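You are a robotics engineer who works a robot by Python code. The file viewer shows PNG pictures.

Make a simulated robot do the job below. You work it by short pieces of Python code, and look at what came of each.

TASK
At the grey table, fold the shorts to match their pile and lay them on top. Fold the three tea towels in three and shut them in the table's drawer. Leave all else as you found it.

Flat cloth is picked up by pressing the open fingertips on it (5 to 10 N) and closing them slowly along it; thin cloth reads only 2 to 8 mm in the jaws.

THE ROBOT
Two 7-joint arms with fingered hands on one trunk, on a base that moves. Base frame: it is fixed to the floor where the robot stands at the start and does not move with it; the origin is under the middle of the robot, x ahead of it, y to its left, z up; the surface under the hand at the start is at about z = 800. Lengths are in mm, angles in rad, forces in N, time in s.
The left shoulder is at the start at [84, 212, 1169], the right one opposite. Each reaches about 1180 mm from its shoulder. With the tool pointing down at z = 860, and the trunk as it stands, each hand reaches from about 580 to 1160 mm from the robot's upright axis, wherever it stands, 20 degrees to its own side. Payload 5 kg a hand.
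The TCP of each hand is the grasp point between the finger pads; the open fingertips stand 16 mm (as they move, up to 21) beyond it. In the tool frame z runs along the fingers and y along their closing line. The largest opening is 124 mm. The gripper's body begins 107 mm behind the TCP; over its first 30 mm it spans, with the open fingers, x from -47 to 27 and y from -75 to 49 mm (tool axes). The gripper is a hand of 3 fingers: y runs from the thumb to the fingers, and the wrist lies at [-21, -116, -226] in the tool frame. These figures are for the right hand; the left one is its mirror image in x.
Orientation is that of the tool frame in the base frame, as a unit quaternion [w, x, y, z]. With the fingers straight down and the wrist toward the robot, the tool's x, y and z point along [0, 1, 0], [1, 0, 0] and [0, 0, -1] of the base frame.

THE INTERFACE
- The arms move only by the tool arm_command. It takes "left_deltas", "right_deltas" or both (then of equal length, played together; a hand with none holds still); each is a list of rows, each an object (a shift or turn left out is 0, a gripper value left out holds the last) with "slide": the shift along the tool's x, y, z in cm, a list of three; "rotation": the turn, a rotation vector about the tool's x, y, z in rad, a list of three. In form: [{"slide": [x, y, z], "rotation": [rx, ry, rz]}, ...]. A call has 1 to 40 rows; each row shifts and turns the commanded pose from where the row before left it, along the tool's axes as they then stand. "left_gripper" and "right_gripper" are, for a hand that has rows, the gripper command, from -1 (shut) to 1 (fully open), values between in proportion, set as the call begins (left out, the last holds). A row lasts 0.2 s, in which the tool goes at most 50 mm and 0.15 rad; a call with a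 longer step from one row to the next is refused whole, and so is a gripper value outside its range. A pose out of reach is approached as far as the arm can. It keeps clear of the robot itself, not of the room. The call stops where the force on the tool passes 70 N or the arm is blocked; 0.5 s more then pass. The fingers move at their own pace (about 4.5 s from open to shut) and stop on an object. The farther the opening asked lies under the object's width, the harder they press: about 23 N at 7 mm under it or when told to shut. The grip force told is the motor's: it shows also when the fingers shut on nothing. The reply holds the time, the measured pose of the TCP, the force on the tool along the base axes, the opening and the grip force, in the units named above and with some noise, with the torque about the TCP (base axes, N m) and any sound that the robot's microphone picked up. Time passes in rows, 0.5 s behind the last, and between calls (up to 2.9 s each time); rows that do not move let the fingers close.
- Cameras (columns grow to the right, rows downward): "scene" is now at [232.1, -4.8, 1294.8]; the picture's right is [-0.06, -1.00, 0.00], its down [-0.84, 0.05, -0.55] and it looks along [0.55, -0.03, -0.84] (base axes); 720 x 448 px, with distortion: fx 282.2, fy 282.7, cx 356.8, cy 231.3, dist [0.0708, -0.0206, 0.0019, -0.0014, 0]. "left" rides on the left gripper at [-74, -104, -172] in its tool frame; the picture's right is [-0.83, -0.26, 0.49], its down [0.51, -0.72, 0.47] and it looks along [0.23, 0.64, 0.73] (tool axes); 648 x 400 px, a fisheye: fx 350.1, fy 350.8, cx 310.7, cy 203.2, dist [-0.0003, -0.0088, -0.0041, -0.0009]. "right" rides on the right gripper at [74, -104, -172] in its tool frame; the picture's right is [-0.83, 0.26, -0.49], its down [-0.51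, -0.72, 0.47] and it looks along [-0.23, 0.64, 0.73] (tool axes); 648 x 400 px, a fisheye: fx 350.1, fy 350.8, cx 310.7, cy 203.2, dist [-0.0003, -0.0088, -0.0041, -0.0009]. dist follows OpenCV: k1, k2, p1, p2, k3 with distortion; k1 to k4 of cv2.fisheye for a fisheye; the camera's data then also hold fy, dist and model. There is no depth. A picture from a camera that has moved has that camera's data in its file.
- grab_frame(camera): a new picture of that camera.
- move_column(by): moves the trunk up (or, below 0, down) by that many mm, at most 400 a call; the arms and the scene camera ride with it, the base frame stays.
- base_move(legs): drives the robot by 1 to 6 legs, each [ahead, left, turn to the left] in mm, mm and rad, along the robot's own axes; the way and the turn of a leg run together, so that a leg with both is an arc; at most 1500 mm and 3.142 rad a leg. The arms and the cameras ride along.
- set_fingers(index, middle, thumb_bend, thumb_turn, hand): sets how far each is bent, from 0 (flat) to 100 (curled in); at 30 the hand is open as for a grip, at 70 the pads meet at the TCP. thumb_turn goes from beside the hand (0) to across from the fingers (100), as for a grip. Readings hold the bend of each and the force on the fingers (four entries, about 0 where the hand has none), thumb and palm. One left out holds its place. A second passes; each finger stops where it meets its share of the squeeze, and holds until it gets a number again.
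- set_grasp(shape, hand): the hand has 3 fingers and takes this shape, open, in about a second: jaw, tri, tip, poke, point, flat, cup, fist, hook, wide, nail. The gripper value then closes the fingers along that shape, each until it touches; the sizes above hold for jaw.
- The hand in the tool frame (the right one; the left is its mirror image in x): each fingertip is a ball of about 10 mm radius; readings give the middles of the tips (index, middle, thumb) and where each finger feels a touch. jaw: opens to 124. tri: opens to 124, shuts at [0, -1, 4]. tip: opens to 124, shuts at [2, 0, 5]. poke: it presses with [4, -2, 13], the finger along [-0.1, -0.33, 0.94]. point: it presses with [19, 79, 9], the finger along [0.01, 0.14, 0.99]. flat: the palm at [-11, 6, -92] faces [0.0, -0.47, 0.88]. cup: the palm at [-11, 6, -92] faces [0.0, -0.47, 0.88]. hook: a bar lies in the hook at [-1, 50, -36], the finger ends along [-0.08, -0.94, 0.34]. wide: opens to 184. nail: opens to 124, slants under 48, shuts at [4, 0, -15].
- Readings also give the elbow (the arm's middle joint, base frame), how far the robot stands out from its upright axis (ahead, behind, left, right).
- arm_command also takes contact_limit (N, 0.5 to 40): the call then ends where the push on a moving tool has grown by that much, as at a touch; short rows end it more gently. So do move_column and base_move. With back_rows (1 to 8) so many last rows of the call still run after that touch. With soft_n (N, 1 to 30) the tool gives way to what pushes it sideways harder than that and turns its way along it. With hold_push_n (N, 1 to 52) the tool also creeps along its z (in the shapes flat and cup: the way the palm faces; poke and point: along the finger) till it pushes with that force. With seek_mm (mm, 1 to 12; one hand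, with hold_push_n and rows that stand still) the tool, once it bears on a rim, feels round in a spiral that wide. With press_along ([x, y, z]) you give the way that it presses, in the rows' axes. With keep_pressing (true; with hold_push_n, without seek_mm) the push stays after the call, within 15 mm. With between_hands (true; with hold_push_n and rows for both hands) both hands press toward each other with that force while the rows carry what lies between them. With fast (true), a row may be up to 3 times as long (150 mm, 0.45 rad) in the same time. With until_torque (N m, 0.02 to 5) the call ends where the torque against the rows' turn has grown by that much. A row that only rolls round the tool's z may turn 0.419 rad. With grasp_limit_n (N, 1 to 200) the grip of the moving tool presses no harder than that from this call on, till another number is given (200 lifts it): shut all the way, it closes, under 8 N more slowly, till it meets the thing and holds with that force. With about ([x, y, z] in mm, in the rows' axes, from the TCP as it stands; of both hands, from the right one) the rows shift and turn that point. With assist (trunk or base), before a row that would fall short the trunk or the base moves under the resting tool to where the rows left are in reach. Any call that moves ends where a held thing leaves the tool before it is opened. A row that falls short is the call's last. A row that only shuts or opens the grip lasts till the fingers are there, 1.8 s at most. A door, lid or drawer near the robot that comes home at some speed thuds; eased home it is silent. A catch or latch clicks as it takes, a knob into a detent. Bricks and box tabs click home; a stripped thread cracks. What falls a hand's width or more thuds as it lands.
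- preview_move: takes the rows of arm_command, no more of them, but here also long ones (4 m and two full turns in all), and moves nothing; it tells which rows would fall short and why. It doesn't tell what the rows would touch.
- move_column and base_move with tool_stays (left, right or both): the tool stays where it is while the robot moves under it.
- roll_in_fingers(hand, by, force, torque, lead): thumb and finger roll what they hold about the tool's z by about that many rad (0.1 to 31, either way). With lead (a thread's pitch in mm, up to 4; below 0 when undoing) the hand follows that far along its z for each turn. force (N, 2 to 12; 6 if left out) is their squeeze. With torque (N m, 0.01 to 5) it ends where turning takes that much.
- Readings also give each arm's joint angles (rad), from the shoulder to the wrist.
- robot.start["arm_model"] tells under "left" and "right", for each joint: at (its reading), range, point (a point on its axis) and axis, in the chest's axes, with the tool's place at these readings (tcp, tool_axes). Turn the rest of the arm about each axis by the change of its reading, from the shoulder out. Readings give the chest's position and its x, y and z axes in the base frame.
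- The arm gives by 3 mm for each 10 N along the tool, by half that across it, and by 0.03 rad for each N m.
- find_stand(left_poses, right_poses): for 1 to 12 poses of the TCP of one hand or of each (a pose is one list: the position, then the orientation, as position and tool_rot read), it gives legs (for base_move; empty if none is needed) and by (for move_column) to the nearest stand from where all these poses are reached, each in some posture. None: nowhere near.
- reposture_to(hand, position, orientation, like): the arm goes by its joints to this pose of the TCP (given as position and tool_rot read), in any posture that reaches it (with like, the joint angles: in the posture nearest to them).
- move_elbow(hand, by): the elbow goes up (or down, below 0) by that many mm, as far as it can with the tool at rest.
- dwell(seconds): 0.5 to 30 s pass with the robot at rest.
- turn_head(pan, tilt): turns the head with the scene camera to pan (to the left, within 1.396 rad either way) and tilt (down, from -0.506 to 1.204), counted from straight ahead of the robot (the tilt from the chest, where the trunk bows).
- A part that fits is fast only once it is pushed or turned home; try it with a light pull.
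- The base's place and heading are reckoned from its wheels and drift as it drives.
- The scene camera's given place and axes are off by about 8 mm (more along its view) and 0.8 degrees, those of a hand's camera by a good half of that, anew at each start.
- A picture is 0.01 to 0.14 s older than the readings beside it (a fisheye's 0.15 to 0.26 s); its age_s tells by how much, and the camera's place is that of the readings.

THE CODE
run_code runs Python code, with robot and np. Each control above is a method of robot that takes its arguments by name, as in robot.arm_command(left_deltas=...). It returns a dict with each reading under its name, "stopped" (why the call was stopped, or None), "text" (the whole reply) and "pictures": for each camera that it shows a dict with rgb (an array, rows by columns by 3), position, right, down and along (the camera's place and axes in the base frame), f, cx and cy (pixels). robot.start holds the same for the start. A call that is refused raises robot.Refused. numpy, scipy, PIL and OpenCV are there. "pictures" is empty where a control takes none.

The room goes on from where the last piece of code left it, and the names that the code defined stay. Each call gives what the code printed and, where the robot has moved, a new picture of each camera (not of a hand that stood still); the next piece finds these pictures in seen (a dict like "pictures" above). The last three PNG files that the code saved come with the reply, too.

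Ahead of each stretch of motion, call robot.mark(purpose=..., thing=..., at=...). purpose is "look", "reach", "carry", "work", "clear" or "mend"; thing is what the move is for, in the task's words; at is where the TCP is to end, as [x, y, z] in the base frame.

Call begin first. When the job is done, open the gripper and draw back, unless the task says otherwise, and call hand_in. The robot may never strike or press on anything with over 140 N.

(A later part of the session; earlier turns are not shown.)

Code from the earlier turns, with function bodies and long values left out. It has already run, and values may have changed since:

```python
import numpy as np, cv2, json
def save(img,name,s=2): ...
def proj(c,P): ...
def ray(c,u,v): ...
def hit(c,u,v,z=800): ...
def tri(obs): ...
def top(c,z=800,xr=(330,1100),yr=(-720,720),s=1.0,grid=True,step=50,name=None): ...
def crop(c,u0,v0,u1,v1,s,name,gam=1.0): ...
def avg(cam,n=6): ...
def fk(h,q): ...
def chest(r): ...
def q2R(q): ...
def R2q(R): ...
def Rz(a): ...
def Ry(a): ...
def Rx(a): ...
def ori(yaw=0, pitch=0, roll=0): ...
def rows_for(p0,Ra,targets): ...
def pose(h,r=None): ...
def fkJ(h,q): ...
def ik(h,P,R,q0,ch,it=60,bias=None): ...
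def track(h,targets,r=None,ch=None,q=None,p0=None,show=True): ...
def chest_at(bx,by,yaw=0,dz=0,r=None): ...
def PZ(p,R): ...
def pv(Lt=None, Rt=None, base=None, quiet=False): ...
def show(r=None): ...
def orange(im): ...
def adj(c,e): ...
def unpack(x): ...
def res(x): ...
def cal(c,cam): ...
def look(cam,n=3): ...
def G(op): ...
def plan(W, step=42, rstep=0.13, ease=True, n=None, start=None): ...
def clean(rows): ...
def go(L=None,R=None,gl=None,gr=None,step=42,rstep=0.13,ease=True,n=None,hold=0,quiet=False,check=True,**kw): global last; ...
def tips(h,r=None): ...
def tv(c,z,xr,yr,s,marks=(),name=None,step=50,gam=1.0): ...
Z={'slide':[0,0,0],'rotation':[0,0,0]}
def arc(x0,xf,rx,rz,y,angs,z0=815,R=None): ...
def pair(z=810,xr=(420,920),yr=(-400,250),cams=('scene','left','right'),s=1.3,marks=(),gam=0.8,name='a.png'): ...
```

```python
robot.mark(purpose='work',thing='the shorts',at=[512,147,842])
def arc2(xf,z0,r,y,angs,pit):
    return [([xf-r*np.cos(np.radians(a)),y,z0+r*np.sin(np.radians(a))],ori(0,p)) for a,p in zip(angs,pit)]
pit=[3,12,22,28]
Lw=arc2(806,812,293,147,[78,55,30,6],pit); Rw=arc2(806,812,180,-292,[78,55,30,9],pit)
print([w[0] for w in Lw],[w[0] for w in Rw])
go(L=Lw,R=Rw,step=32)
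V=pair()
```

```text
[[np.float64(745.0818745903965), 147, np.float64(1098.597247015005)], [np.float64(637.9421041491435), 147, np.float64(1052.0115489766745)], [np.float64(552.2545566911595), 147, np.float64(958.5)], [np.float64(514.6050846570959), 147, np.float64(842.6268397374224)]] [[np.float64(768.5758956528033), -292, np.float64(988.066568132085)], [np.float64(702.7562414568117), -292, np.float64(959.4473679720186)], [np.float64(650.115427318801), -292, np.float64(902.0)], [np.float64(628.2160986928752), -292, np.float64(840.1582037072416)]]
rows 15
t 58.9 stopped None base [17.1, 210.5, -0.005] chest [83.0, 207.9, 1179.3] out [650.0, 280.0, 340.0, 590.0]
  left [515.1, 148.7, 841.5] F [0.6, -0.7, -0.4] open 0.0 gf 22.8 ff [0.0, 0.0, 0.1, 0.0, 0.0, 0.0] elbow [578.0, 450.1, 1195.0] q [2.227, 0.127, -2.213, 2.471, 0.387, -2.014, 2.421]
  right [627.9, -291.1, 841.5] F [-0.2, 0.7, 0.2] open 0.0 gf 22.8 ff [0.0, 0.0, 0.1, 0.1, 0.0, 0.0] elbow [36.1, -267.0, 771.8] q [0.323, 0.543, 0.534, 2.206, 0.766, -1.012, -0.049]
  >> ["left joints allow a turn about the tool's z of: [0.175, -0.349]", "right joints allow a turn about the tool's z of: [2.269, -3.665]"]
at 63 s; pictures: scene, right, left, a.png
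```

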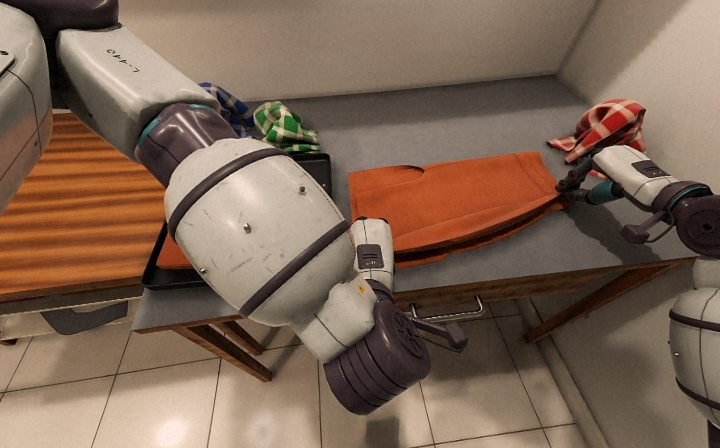

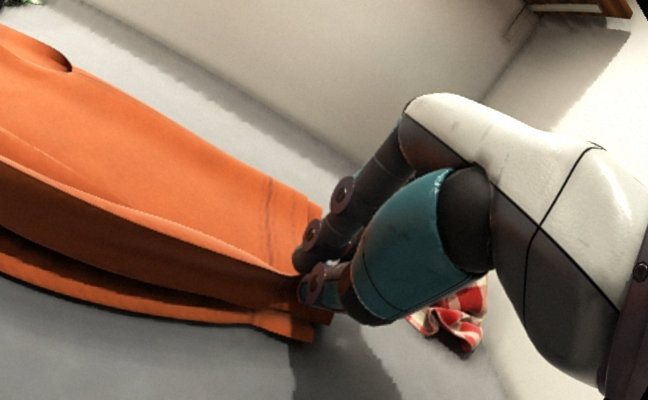

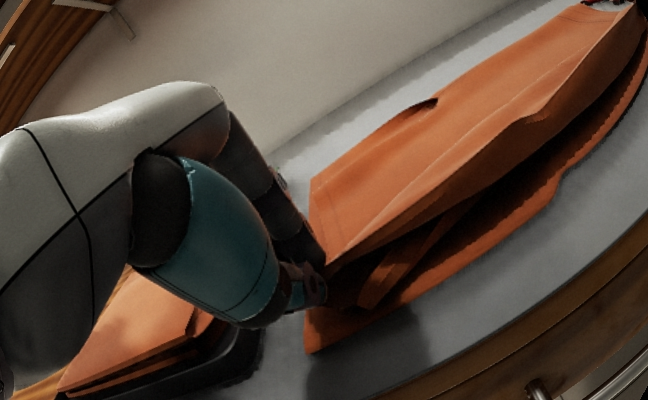

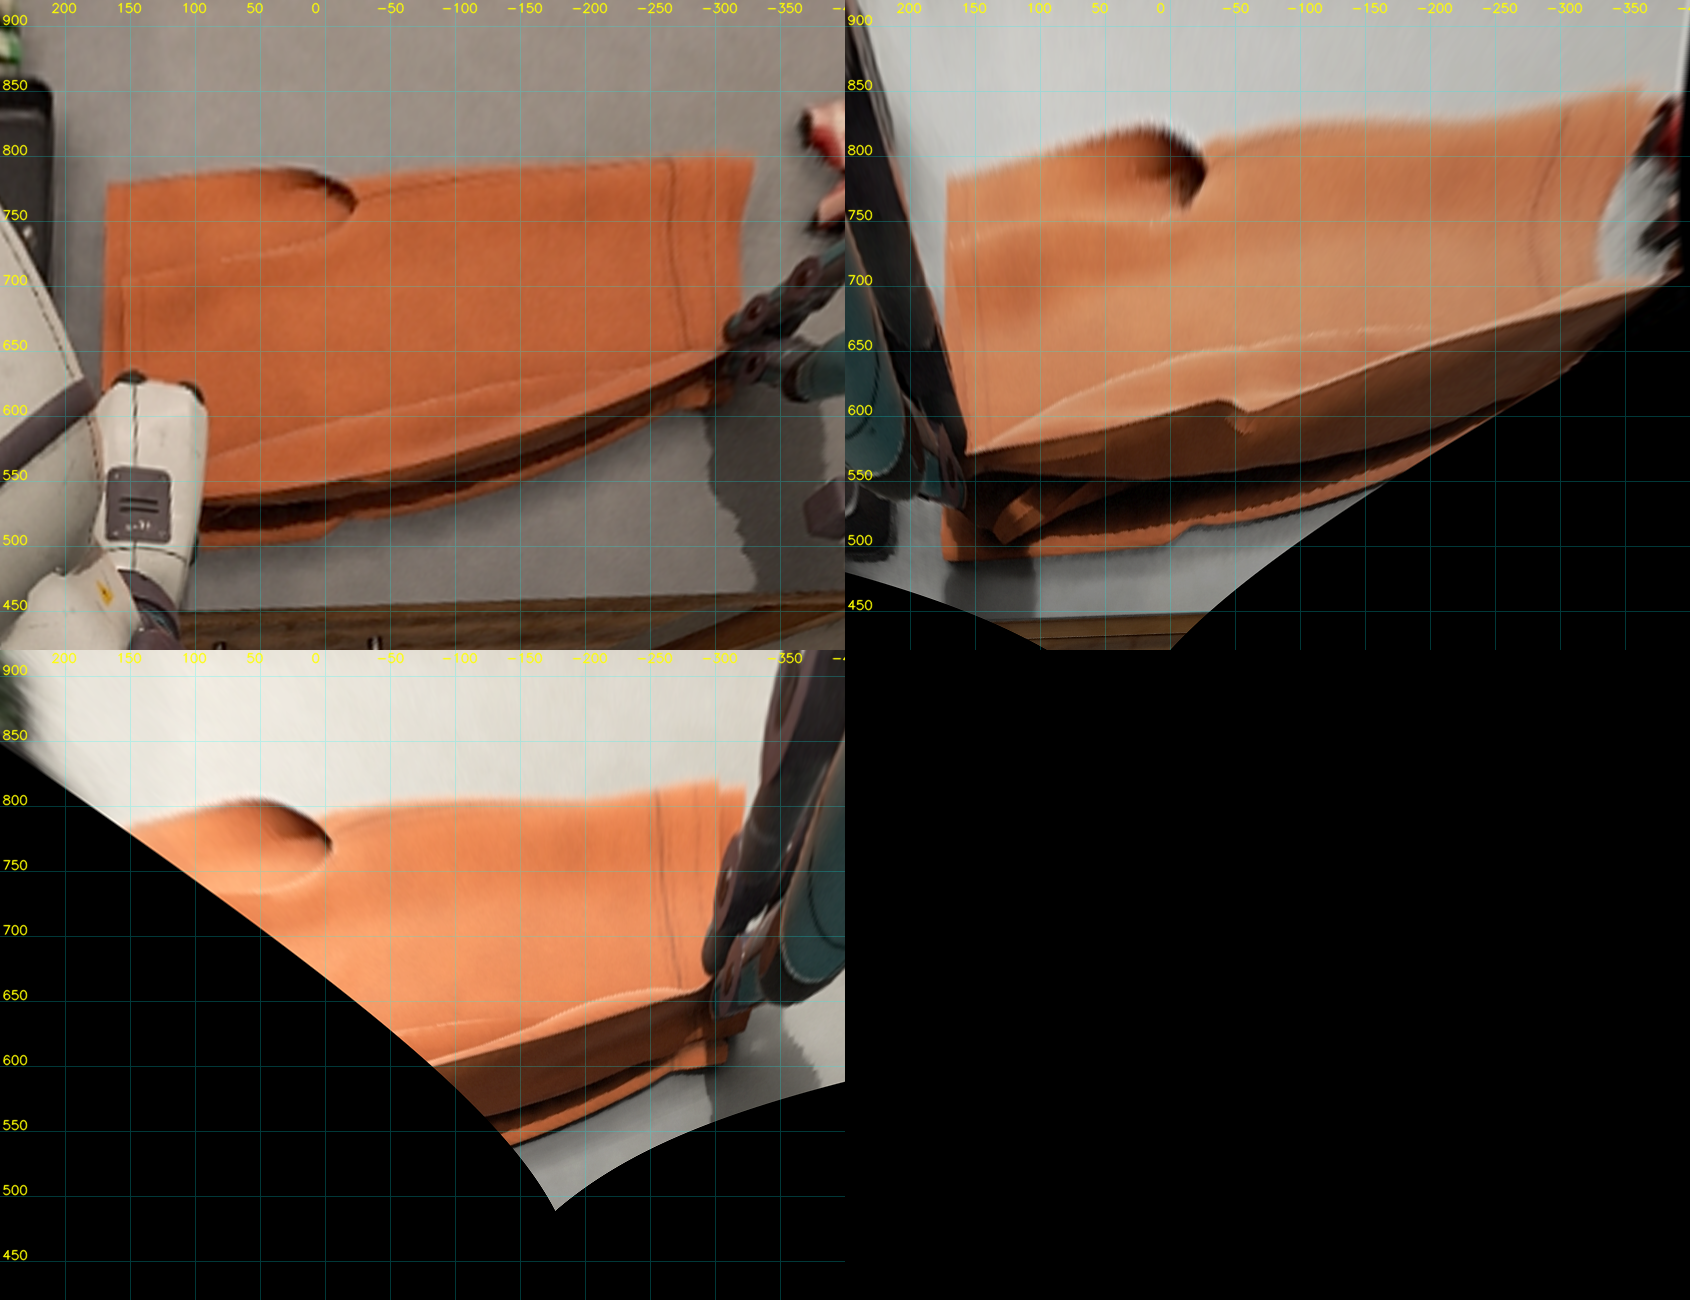

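```python
robot.mark(purpose='mend',thing='the shorts',at=[550,70,905])
last=robot.arm_command(left_deltas=[Z]*4,left_gripper=G(30))
go(L=[([520,148,875],ori(0,22)),([550,80,910],ori(0,0))],gl=G(40),step=30)
V=pair()
crop(V['left'],180,60,648,400,3.2,'b.png',0.7)
```

```text
rows 6
t 67.7 stopped None base [17.1, 210.5, -0.005] chest [82.9, 207.8, 1178.6] out [650.0, 280.0, 390.0, 590.0]
  left [549.4, 79.8, 910.4] F [0.1, 0.0, -0.3] open 38.0 gf 0.0 ff [0.1, 0.1, 0.0, 0.0, 0.0, 0.1] elbow [565.0, 508.0, 1250.1] q [2.323, 0.262, -1.812, 2.25, 1.012, -1.587, 2.04]
  right [627.5, -291.1, 841.5] F [-0.2, 0.4, 0.1] open 0.0 gf 22.9 ff [0.0, 0.0, 0.1, 0.0, 0.1, 0.0] elbow [36.2, -267.0, 772.0] q [0.323, 0.543, 0.534, 2.206, 0.766, -1.012, -0.049]
  >> ["left joints allow a turn about the tool's z of: [4.712, -1.047]"]
at 68 s; pictures: scene, left, a.png, b.png
```

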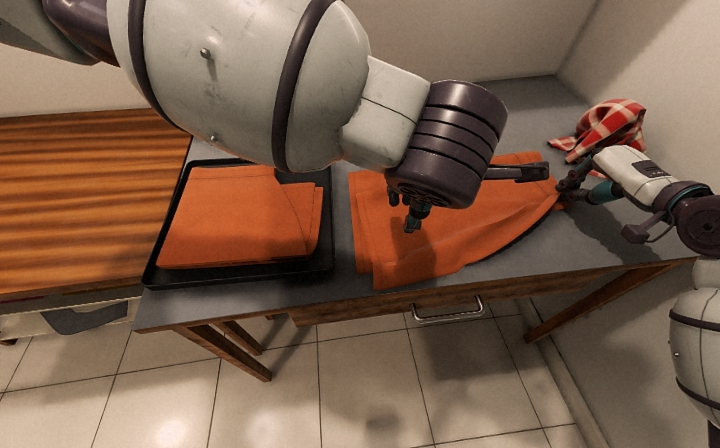

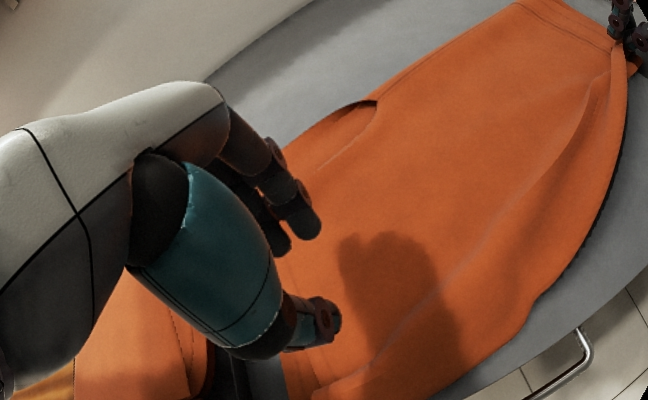

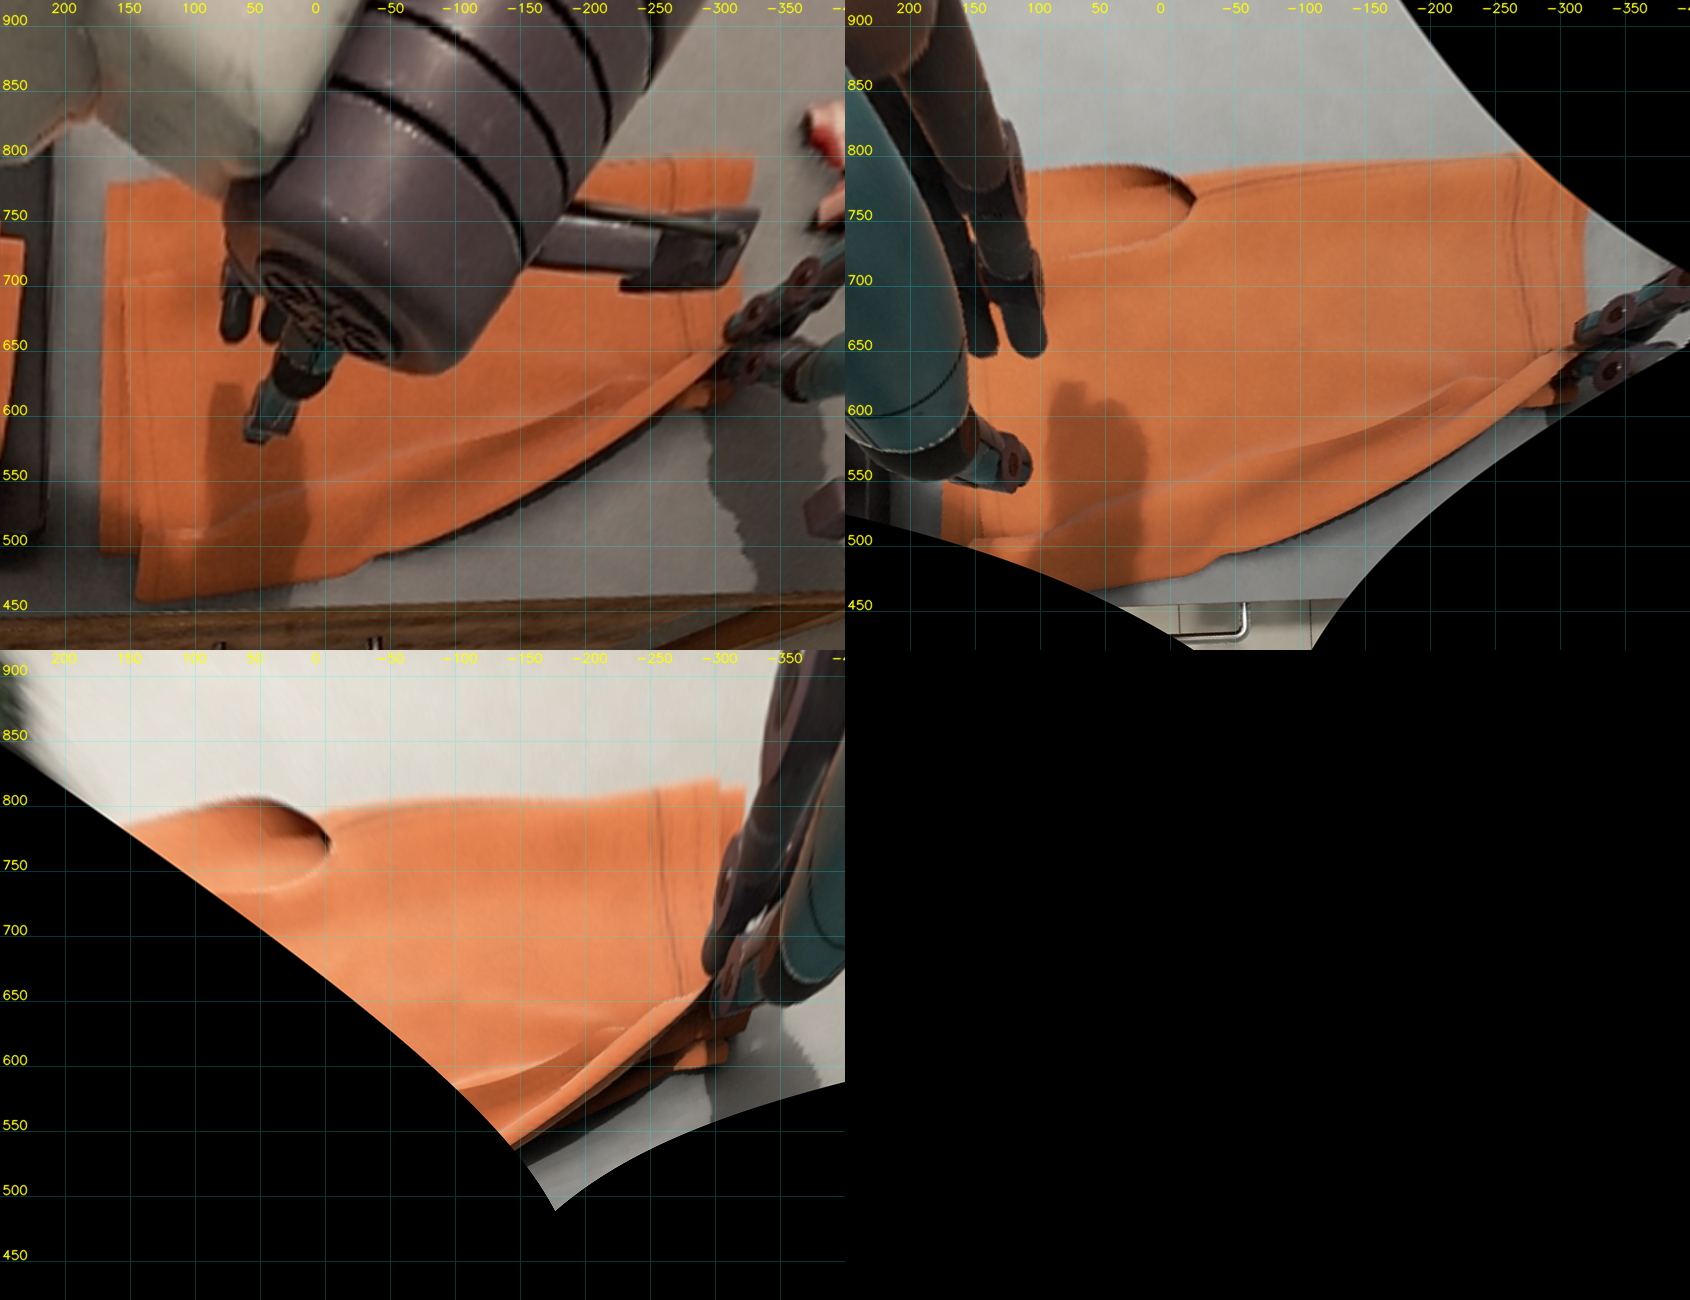

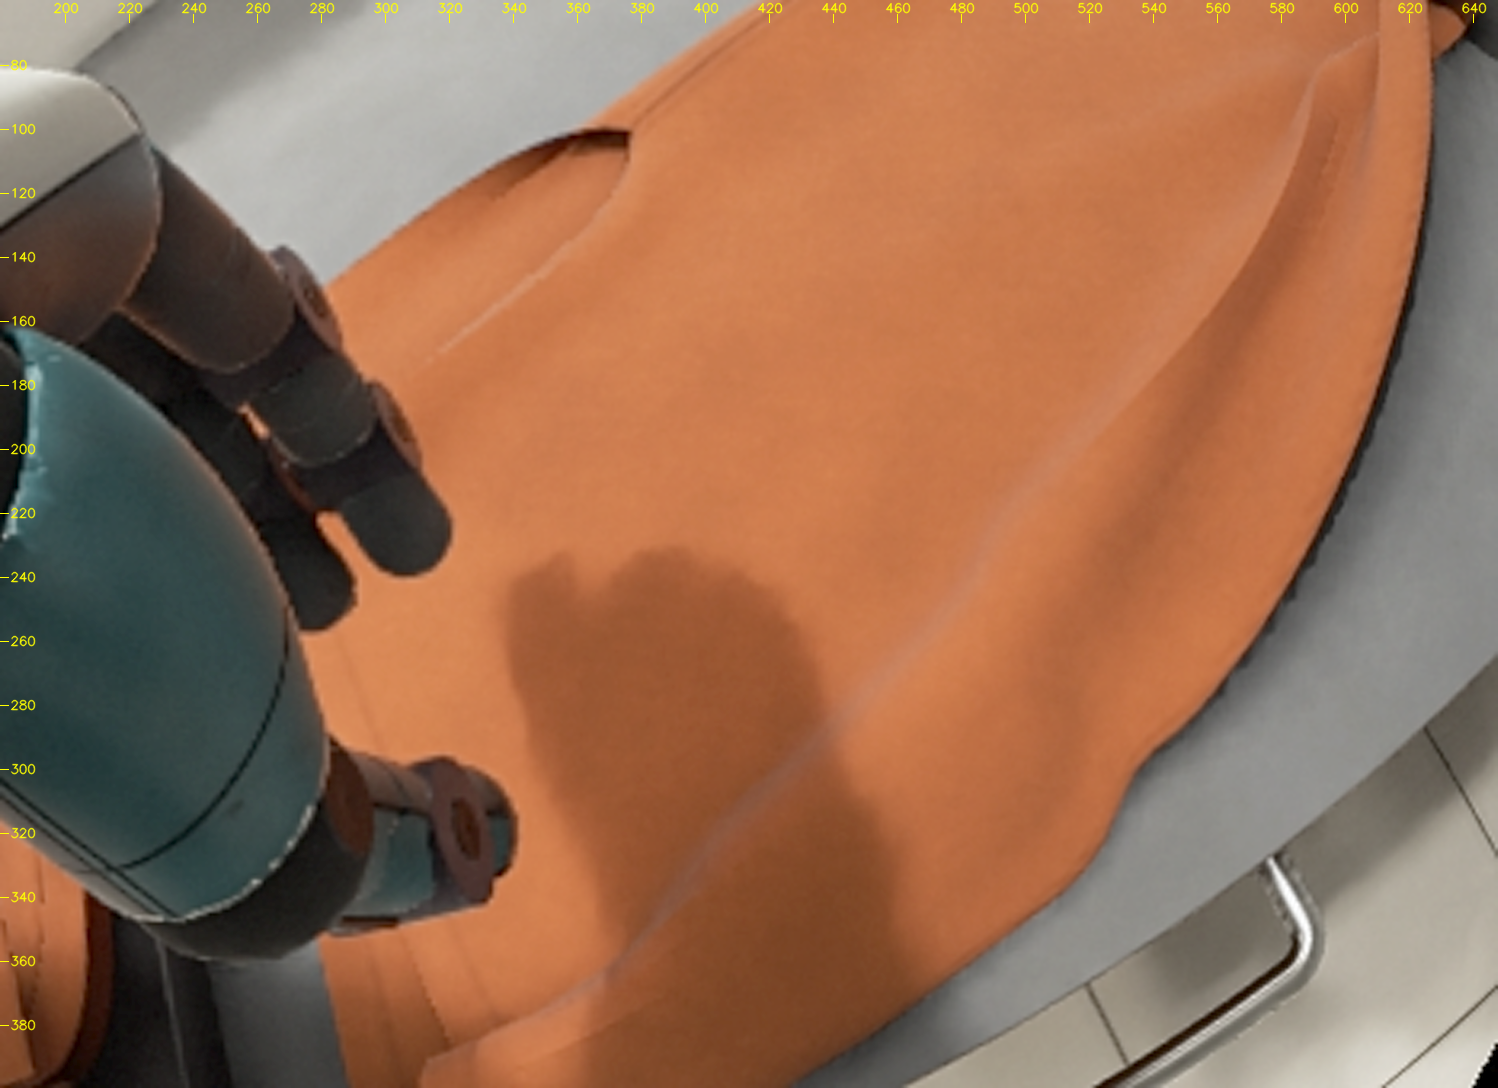

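```python
a=tv(V['scene'],806,(420,620),(-100,220),4,gam=0.7,name='a.png')
Lq=[([478,120,860],ori()),([478,120,815],ori()),([490,120,815],ori()),([600,130,1020],ori()),([770,140,1080],ori()),([600,140,1000],ori(0,10)),([515,145,835],ori(0,15))]
for b in [None,(-60,210,0),(-100,210,0)]: pv(Lq,None,b)
print()
L2=[([700,60,920],ori(0)),([785,-40,870],ori(0)),([785,-40,816],ori(0)),([785,-40,1120],ori(0)),([745,510,1130],ori(90)),([545,510,860],ori(90))]
R2=[([560,-200,900],ori(0)),([530,-40,870],ori(0)),([530,-40,816],ori(0)),([530,-40,1120],ori(0)),([745,275,1130],ori(90)),([545,275,860],ori(90))]
for b in [None,(-60,210,0),(-100,210,0),(-100,300,0)]: pv(L2,R2,b)
```

```text
None every row is in reach
(-60, 210, 0) every row is in reach
(-100, 210, 0) every row is in reach

None right hand would fall short: row 2, 3, 4, 5 (row 2: joint 4 at its end (1 is at the shoulder); short by 63.0 mm and 0.0 rad; another posture of the arm reaches the last pose; with assist the robot looks for a place from which the rows are in reach)
(-60, 210, 0) every row is in reach
(-100, 210, 0) every row is in reach
(-100, 300, 0) every row is in reach
at 68 s; pictures: scene, a.png
```

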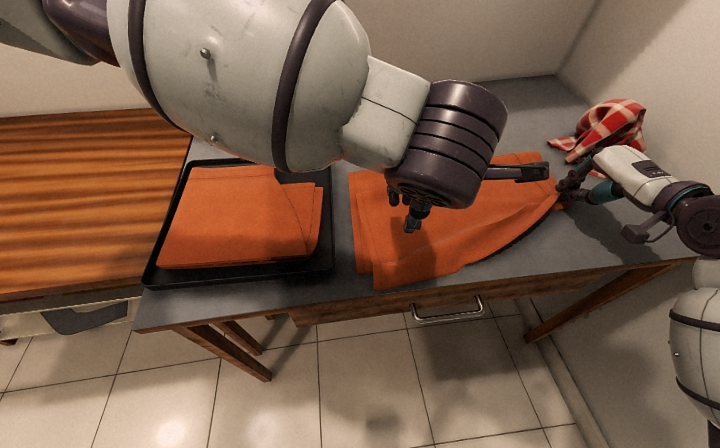

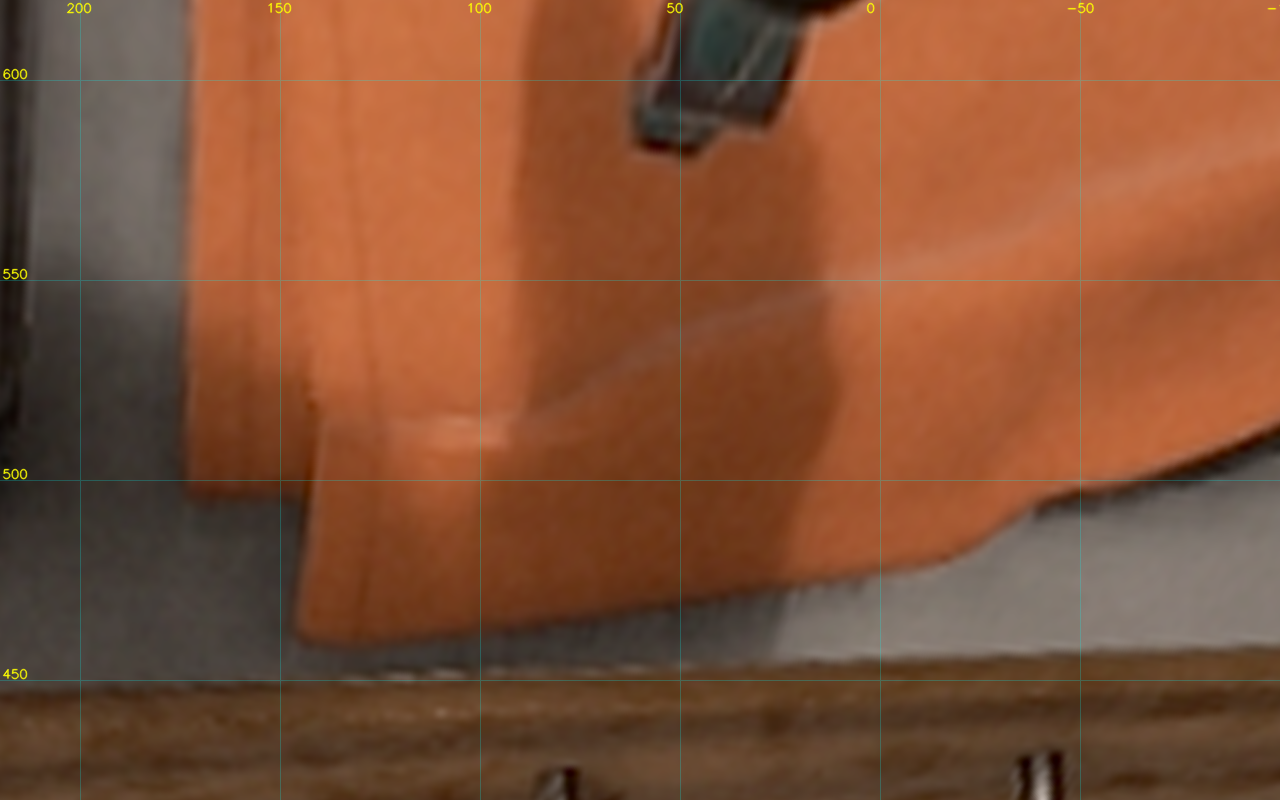

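```python
robot.mark(purpose='mend',thing='the shorts',at=[480,118,815])
go(L=[([490,112,865],ori()),([480,118,826],ori())],gl=G(24),step=25)
last=robot.arm_command(left_deltas=[Z]*6,hold_push_n=5); show()
print(tips('left'))
```

```text
rows 7
t 69.6 stopped None base [17.1, 210.5, -0.005] chest [82.6, 207.9, 1180.0] out [650.0, 280.0, 390.0, 590.0]
  left [481.0, 118.0, 826.3] F [-0.5, 0.5, 2.0] open 24.5 gf 0.1 ff [0.0, 0.0, 0.0, 0.1, 0.1, 0.0] elbow [571.9, 503.0, 1195.0] q [2.211, 0.248, -1.967, 2.395, 0.826, -1.649, 2.232]
  right [627.5, -291.2, 841.5] F [-0.2, 0.4, -0.1] open 0.0 gf 22.7 ff [0.0, 0.0, 0.1, 0.1, 0.1, 0.1] elbow [35.0, -266.1, 773.0] q [0.321, 0.541, 0.534, 2.204, 0.766, -1.011, -0.051]
  >> ["left joints allow a turn about the tool's z of: [1.745, -0.873]"]
t 71.4 stopped None base [17.1, 210.5, -0.005] chest [82.9, 207.8, 1179.9] out [650.0, 280.0, 390.0, 590.0]
  left [480.3, 118.0, 818.9] F [0.1, -0.2, 1.2] open 24.0 gf 0.1 ff [0.0, 0.0, 0.0, 0.1, 0.1, 0.0] elbow [571.9, 502.8, 1188.9] q [2.199, 0.246, -1.977, 2.391, 0.81, -1.649, 2.236]
  right [627.6, -291.3, 841.3] F [-0.1, 0.5, 0.0] open 0.0 gf 23.2 ff [0.0, 0.0, 0.1, 0.1, 0.0, 0.0] elbow [35.0, -266.1, 773.0] q [0.321, 0.541, 0.534, 2.204, 0.766, -1.011, -0.051]
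  >> ["left joints allow a turn about the tool's z of: [1.745, -0.873]"]
[[502.4 110.  813. ]
 [502.  133.3 814. ]
 [456.8 117.9 814.6]]
at 71 s; pictures: scene, left
```

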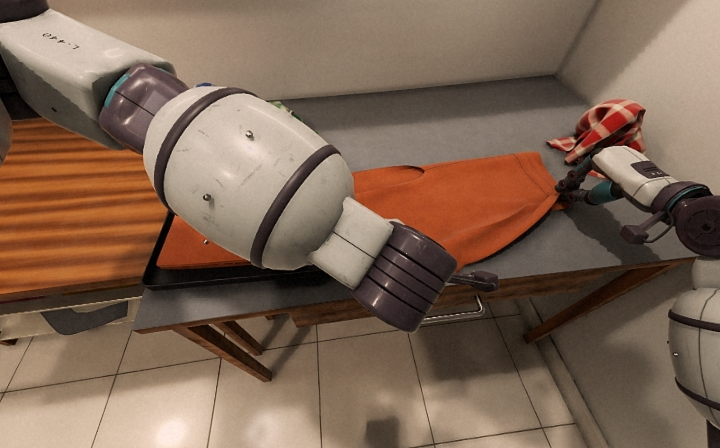

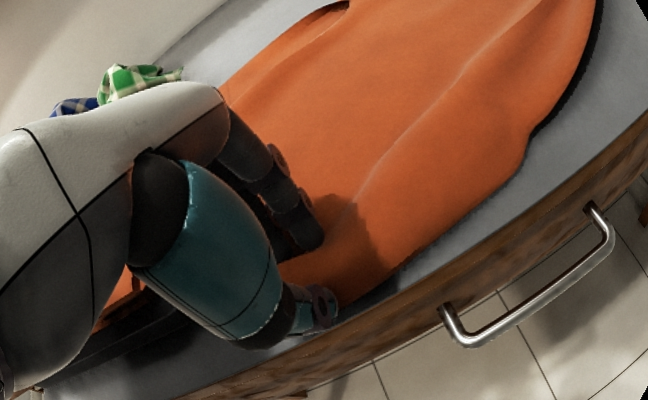

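```python
last=robot.arm_command(left_deltas=clean(rows_for(*pose('left'),[([480,118,816],ori(0,4))]))+[Z]*4,hold_push_n=6); show(); print(tips('left'))
Fw={'slide':[0,0.25,0],'rotation':[0,0,0]}
last=robot.arm_command(left_deltas=[Fw]*4+[Z]*4,left_gripper=-1,hold_push_n=6); show(); print(tips('left'))
go(L=[([495,119,850],ori(0,0)),([520,124,900],ori())],R=[([630,-291,848],ori(0,22)),([645,-291,880],ori(0,15))],step=25)
```

```text
t 72.6 stopped None base [17.1, 210.5, -0.005] chest [82.5, 207.8, 1179.9] out [650.0, 280.0, 380.0, 590.0]
  left [479.6, 118.5, 816.9] F [-0.3, -0.9, 5.3] open 25.8 gf 0.1 ff [0.0, 0.0, 0.0, 0.1, 0.0, 0.0] elbow [575.0, 490.1, 1184.9] q [2.192, 0.22, -2.007, 2.409, 0.74, -1.703, 2.276]
  right [627.4, -291.3, 841.4] F [-0.1, 0.5, -0.1] open 0.0 gf 23.3 ff [0.0, 0.0, 0.0, 0.1, 0.0, 0.0] elbow [35.0, -266.1, 773.0] q [0.321, 0.541, 0.534, 2.204, 0.766, -1.011, -0.051]
  >> ["left joints allow a turn about the tool's z of: [5.411, -0.698]"]
[[502.  110.4 812.5]
 [501.6 133.7 813.5]
 [456.4 118.  812.5]]
t 74.8 stopped None base [17.1, 210.5, -0.005] chest [82.6, 207.9, 1179.9] out [650.0, 280.0, 380.0, 590.0]
  left [489.9, 117.9, 816.9] F [0.2, -1.1, 3.9] open 0.0 gf 22.8 ff [0.0, 0.1, 0.0, 0.0, 0.1, 0.0] elbow [574.1, 494.9, 1186.0] q [2.196, 0.23, -2.005, 2.393, 0.737, -1.688, 2.253]
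  right [627.4, -291.3, 841.5] F [-0.1, 0.5, 0.1] open 0.0 gf 23.5 ff [0.1, 0.1, 0.1, 0.0, 0.0, 0.0] elbow [35.0, -266.1, 773.0] q [0.321, 0.541, 0.534, 2.204, 0.766, -1.011, -0.051]
  >> ["left joints allow a turn about the tool's z of: [5.236, -0.873]"]
[[492.6 110.9 813.2]
 [492.4 133.4 812.5]
 [474.2 118.9 812.3]]
rows 6
t 76.8 stopped None base [17.1, 210.5, -0.005] chest [82.8, 207.8, 1180.4] out [680.0, 280.0, 430.0, 630.0]
  left [520.0, 124.5, 898.9] F [0.2, -0.5, -0.7] open 0.0 gf 23.0 ff [0.0, 0.1, 0.0, 0.0, 0.1, 0.0] elbow [557.0, 543.9, 1245.0] q [2.313, 0.339, -1.848, 2.377, 0.963, -1.606, 2.091]
  right [645.2, -291.2, 879.6] F [-0.1, 0.4, -0.3] open 0.0 gf 22.7 ff [0.0, 0.0, 0.0, 0.0, 0.0, 0.0] elbow [107.1, -332.9, 821.0] q [0.487, 0.726, 0.44, 2.161, 0.799, -1.306, 0.11]
  >> ["left joints allow a turn about the tool's z of: [1.396, -1.047]", "right joints allow a turn about the tool's z of: [2.443, -3.491]"]
at 77 s; pictures: scene, right, left
```

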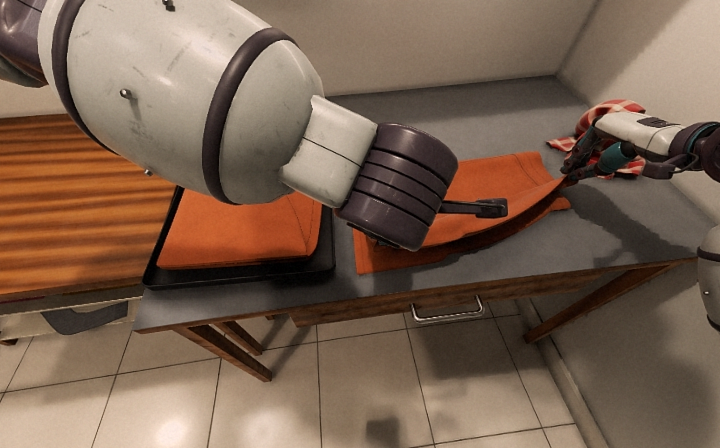

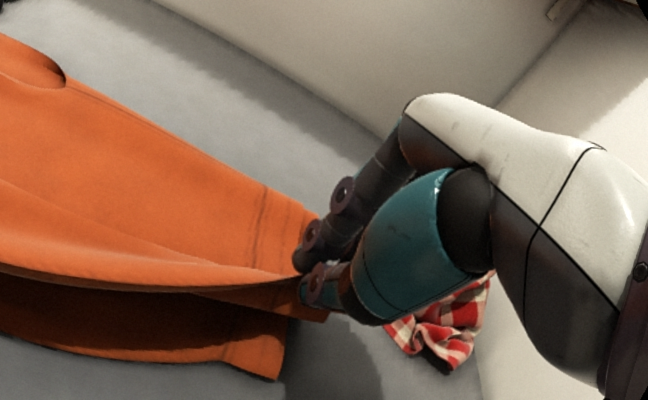

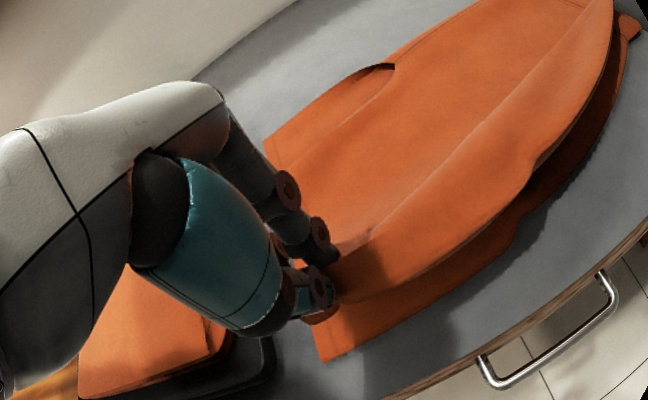

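```python
robot.mark(purpose='mend',thing='the shorts',at=[795,146,1070])
go(L=[([640,138,1010],ori()),([795,146,1070],ori())],R=[([715,-291,945],ori(0,6)),([800,-291,978],ori())],step=34)
V=pair()
crop(V['scene'],320,20,600,290,4,'b.png',0.6)
```

```text
rows 12
t 80.0 stopped None base [17.1, 210.5, -0.005] chest [83.0, 207.6, 1179.7] out [840.0, 280.0, 450.0, 650.0]
  left [795.1, 146.9, 1070.0] F [-0.1, -1.8, -1.1] open 0.0 gf 23.0 ff [0.0, 0.0, 0.1, 0.0, 0.0, 0.0] elbow [529.1, 585.1, 1305.2] q [2.445, 0.429, -1.7, 1.754, 1.225, -1.375, 1.386]
  right [801.0, -290.6, 977.2] F [-0.2, 1.6, -0.2] open 0.0 gf 22.9 ff [0.0, 0.0, 0.0, 0.1, 0.1, 0.0] elbow [331.0, -356.9, 942.0] q [1.244, 0.836, -0.108, 1.695, 0.84, -1.618, 0.162]
  >> ["left joints allow a turn about the tool's z of: [3.665, -2.269]", "right joints allow a turn about the tool's z of: [2.793, -2.967]"]
at 82 s; pictures: scene, right, left, a.png, b.png
```

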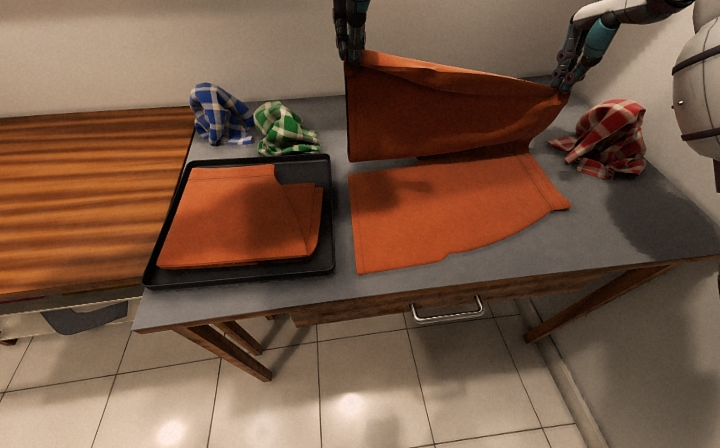

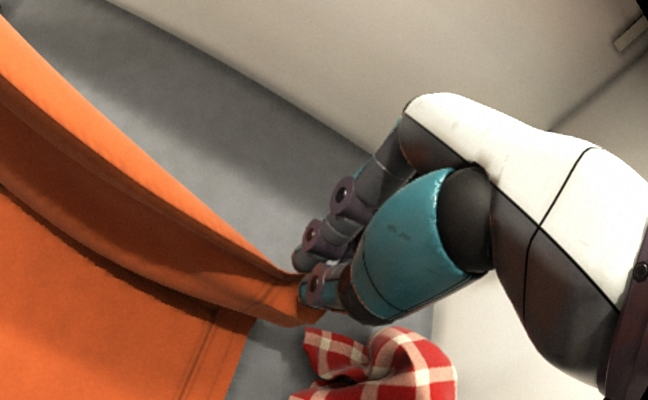

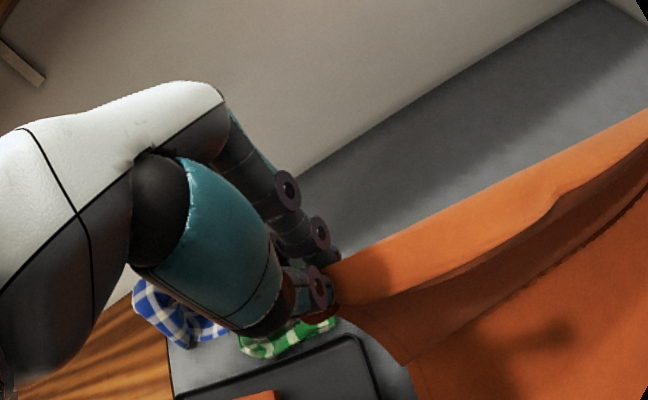

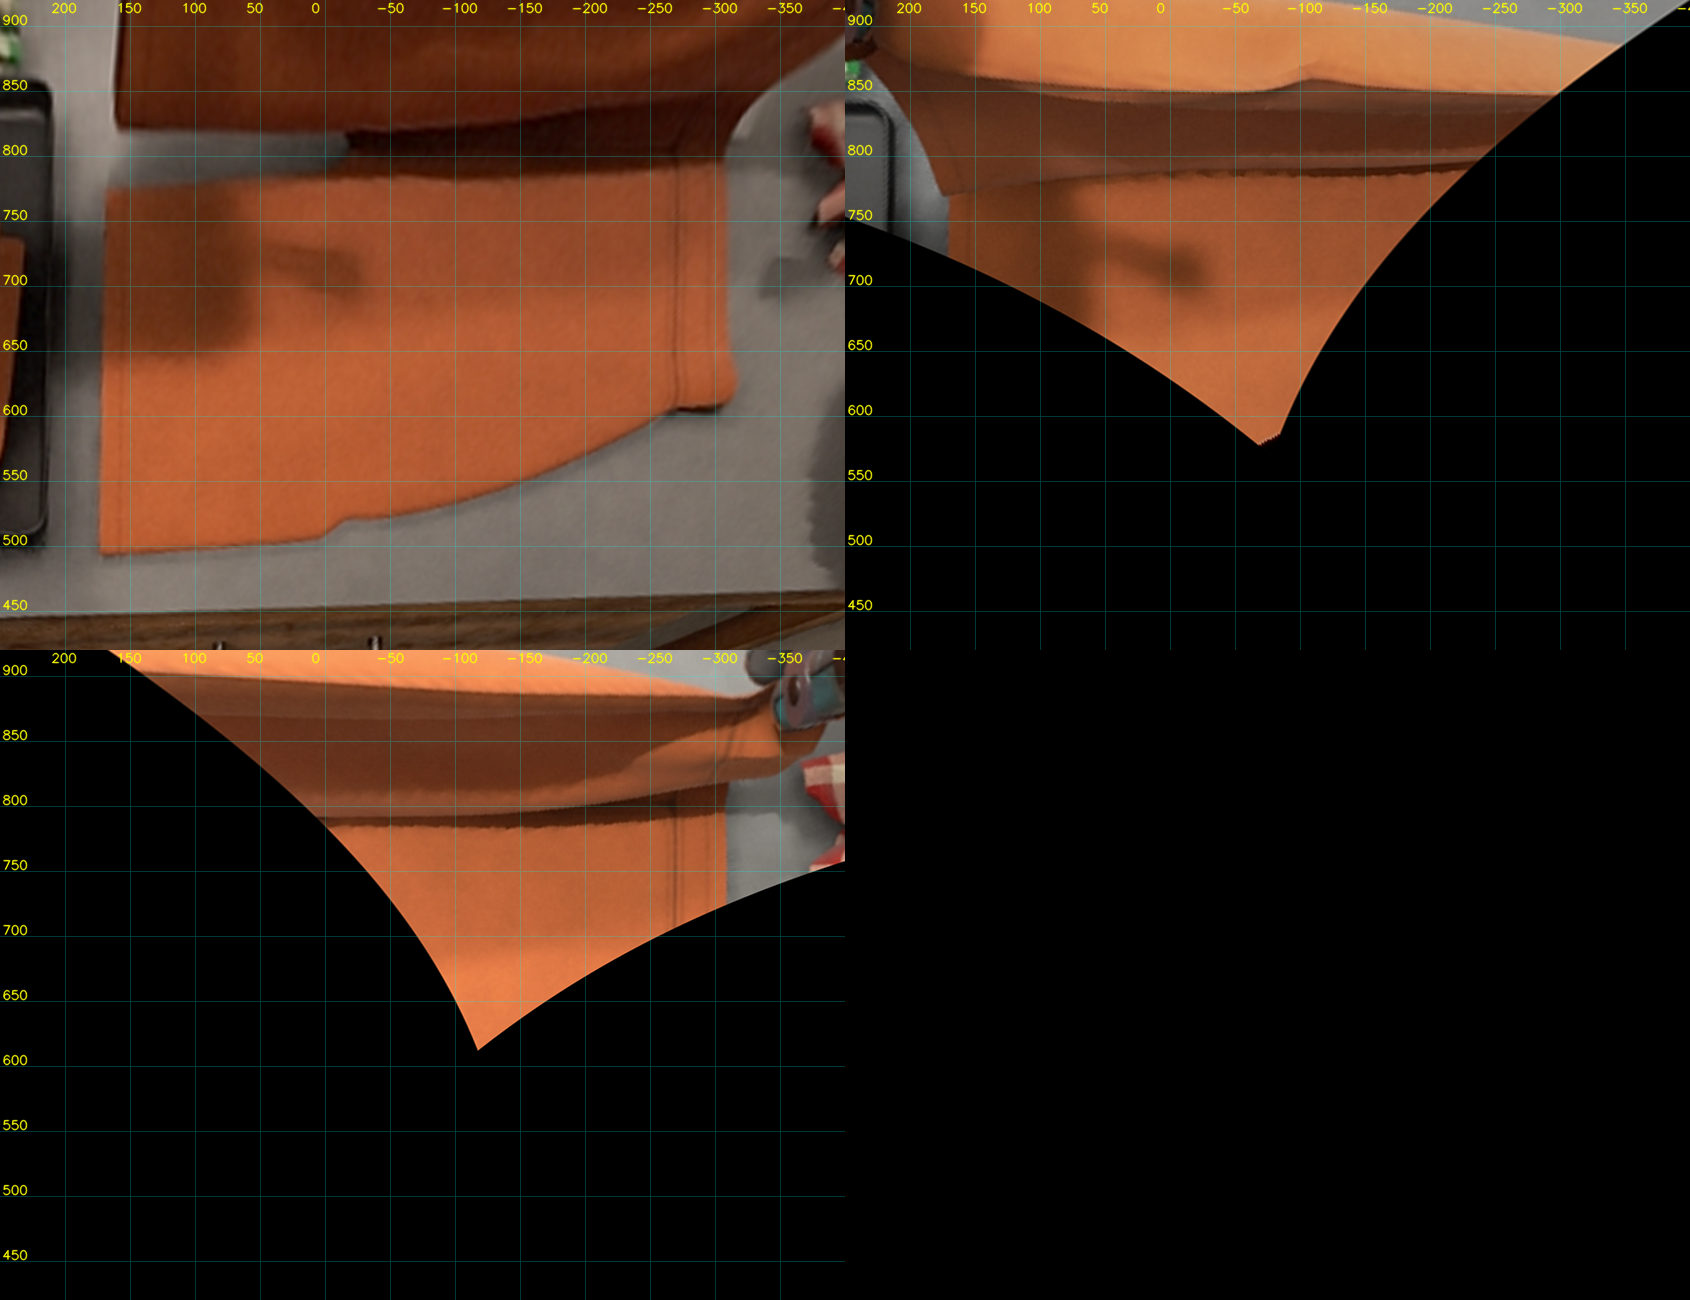

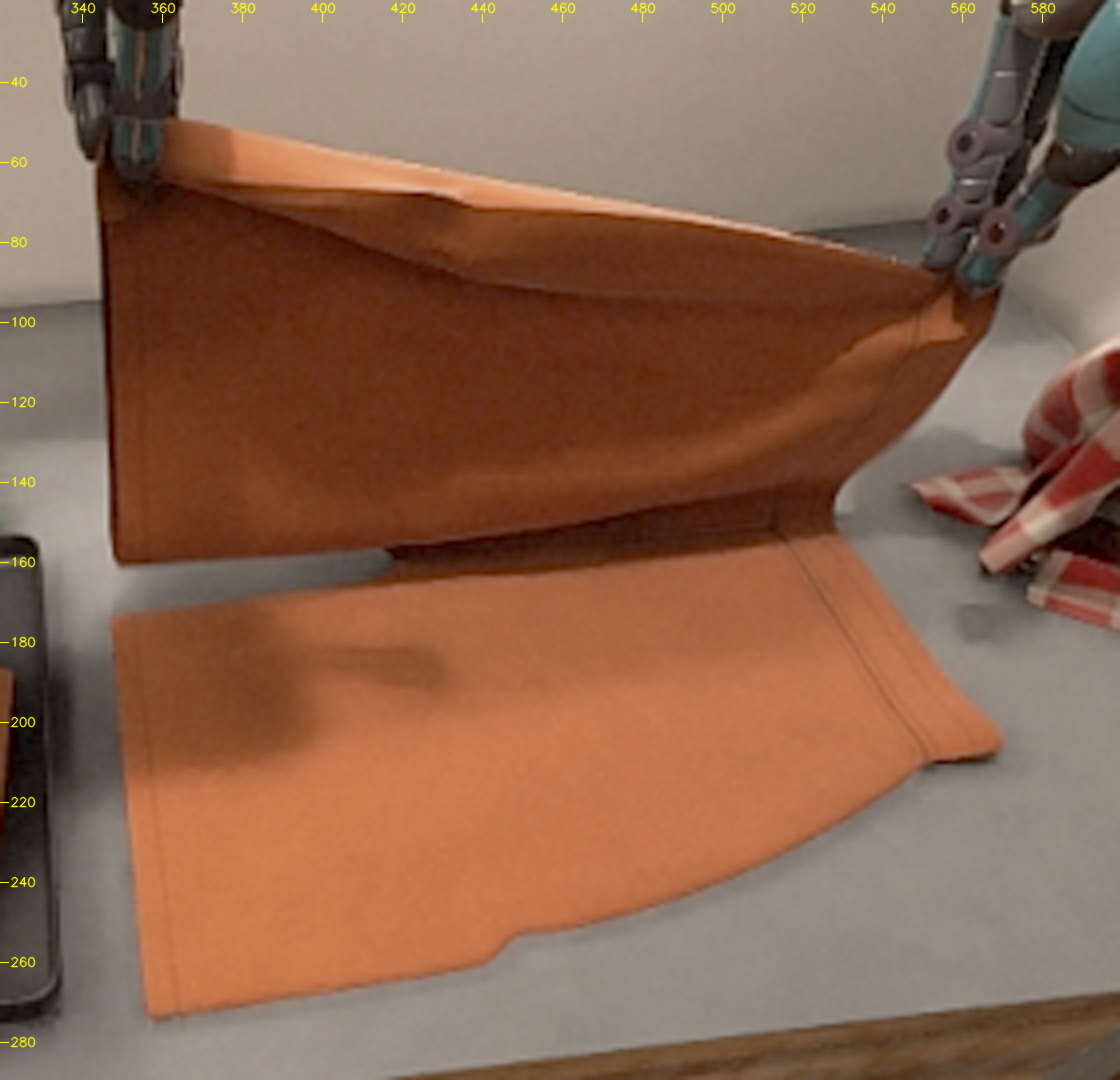

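```python
Cc,e=tri([(V['scene'],349,161),(V['left'],406,366)]); print(Cc,e, np.linalg.norm(Cc-tips('left').mean(0)))
robot.mark(purpose='work',thing='the shorts',at=[552,146,836])
pit=[3,10,16,20]
Lw=arc2(808,812,258,146,[75,52,28,6],pit); Rw=arc2(808,812,176,-290,[75,52,28,9],pit)
go(L=Lw,R=Rw,step=32)
V=pair()
```

```text
[760.1 161.5 860.7] [2.2, 2.2] 208.05340066670374
rows 13
t 84.6 stopped None base [17.1, 210.5, -0.005] chest [82.9, 207.9, 1179.6] out [660.0, 280.0, 410.0, 600.0]
  left [551.3, 146.8, 838.5] F [0.5, -0.8, -0.2] open 0.0 gf 22.4 ff [0.0, 0.1, 0.1, 0.0, 0.0, 0.1] elbow [569.1, 517.9, 1192.2] q [2.215, 0.274, -2.098, 2.409, 0.456, -1.806, 2.25]
  right [633.3, -290.5, 840.2] F [-0.1, 0.6, 0.1] open 0.0 gf 23.2 ff [0.1, 0.0, 0.0, 0.0, 0.0, 0.0] elbow [62.9, -300.1, 793.0] q [0.379, 0.632, 0.478, 2.18, 0.756, -1.154, 0.033]
  >> ["left joints allow a turn about the tool's z of: [4.712, -0.698]", "right joints allow a turn about the tool's z of: [2.443, -3.665]"]
at 85 s; pictures: scene, right, left, a.png
```

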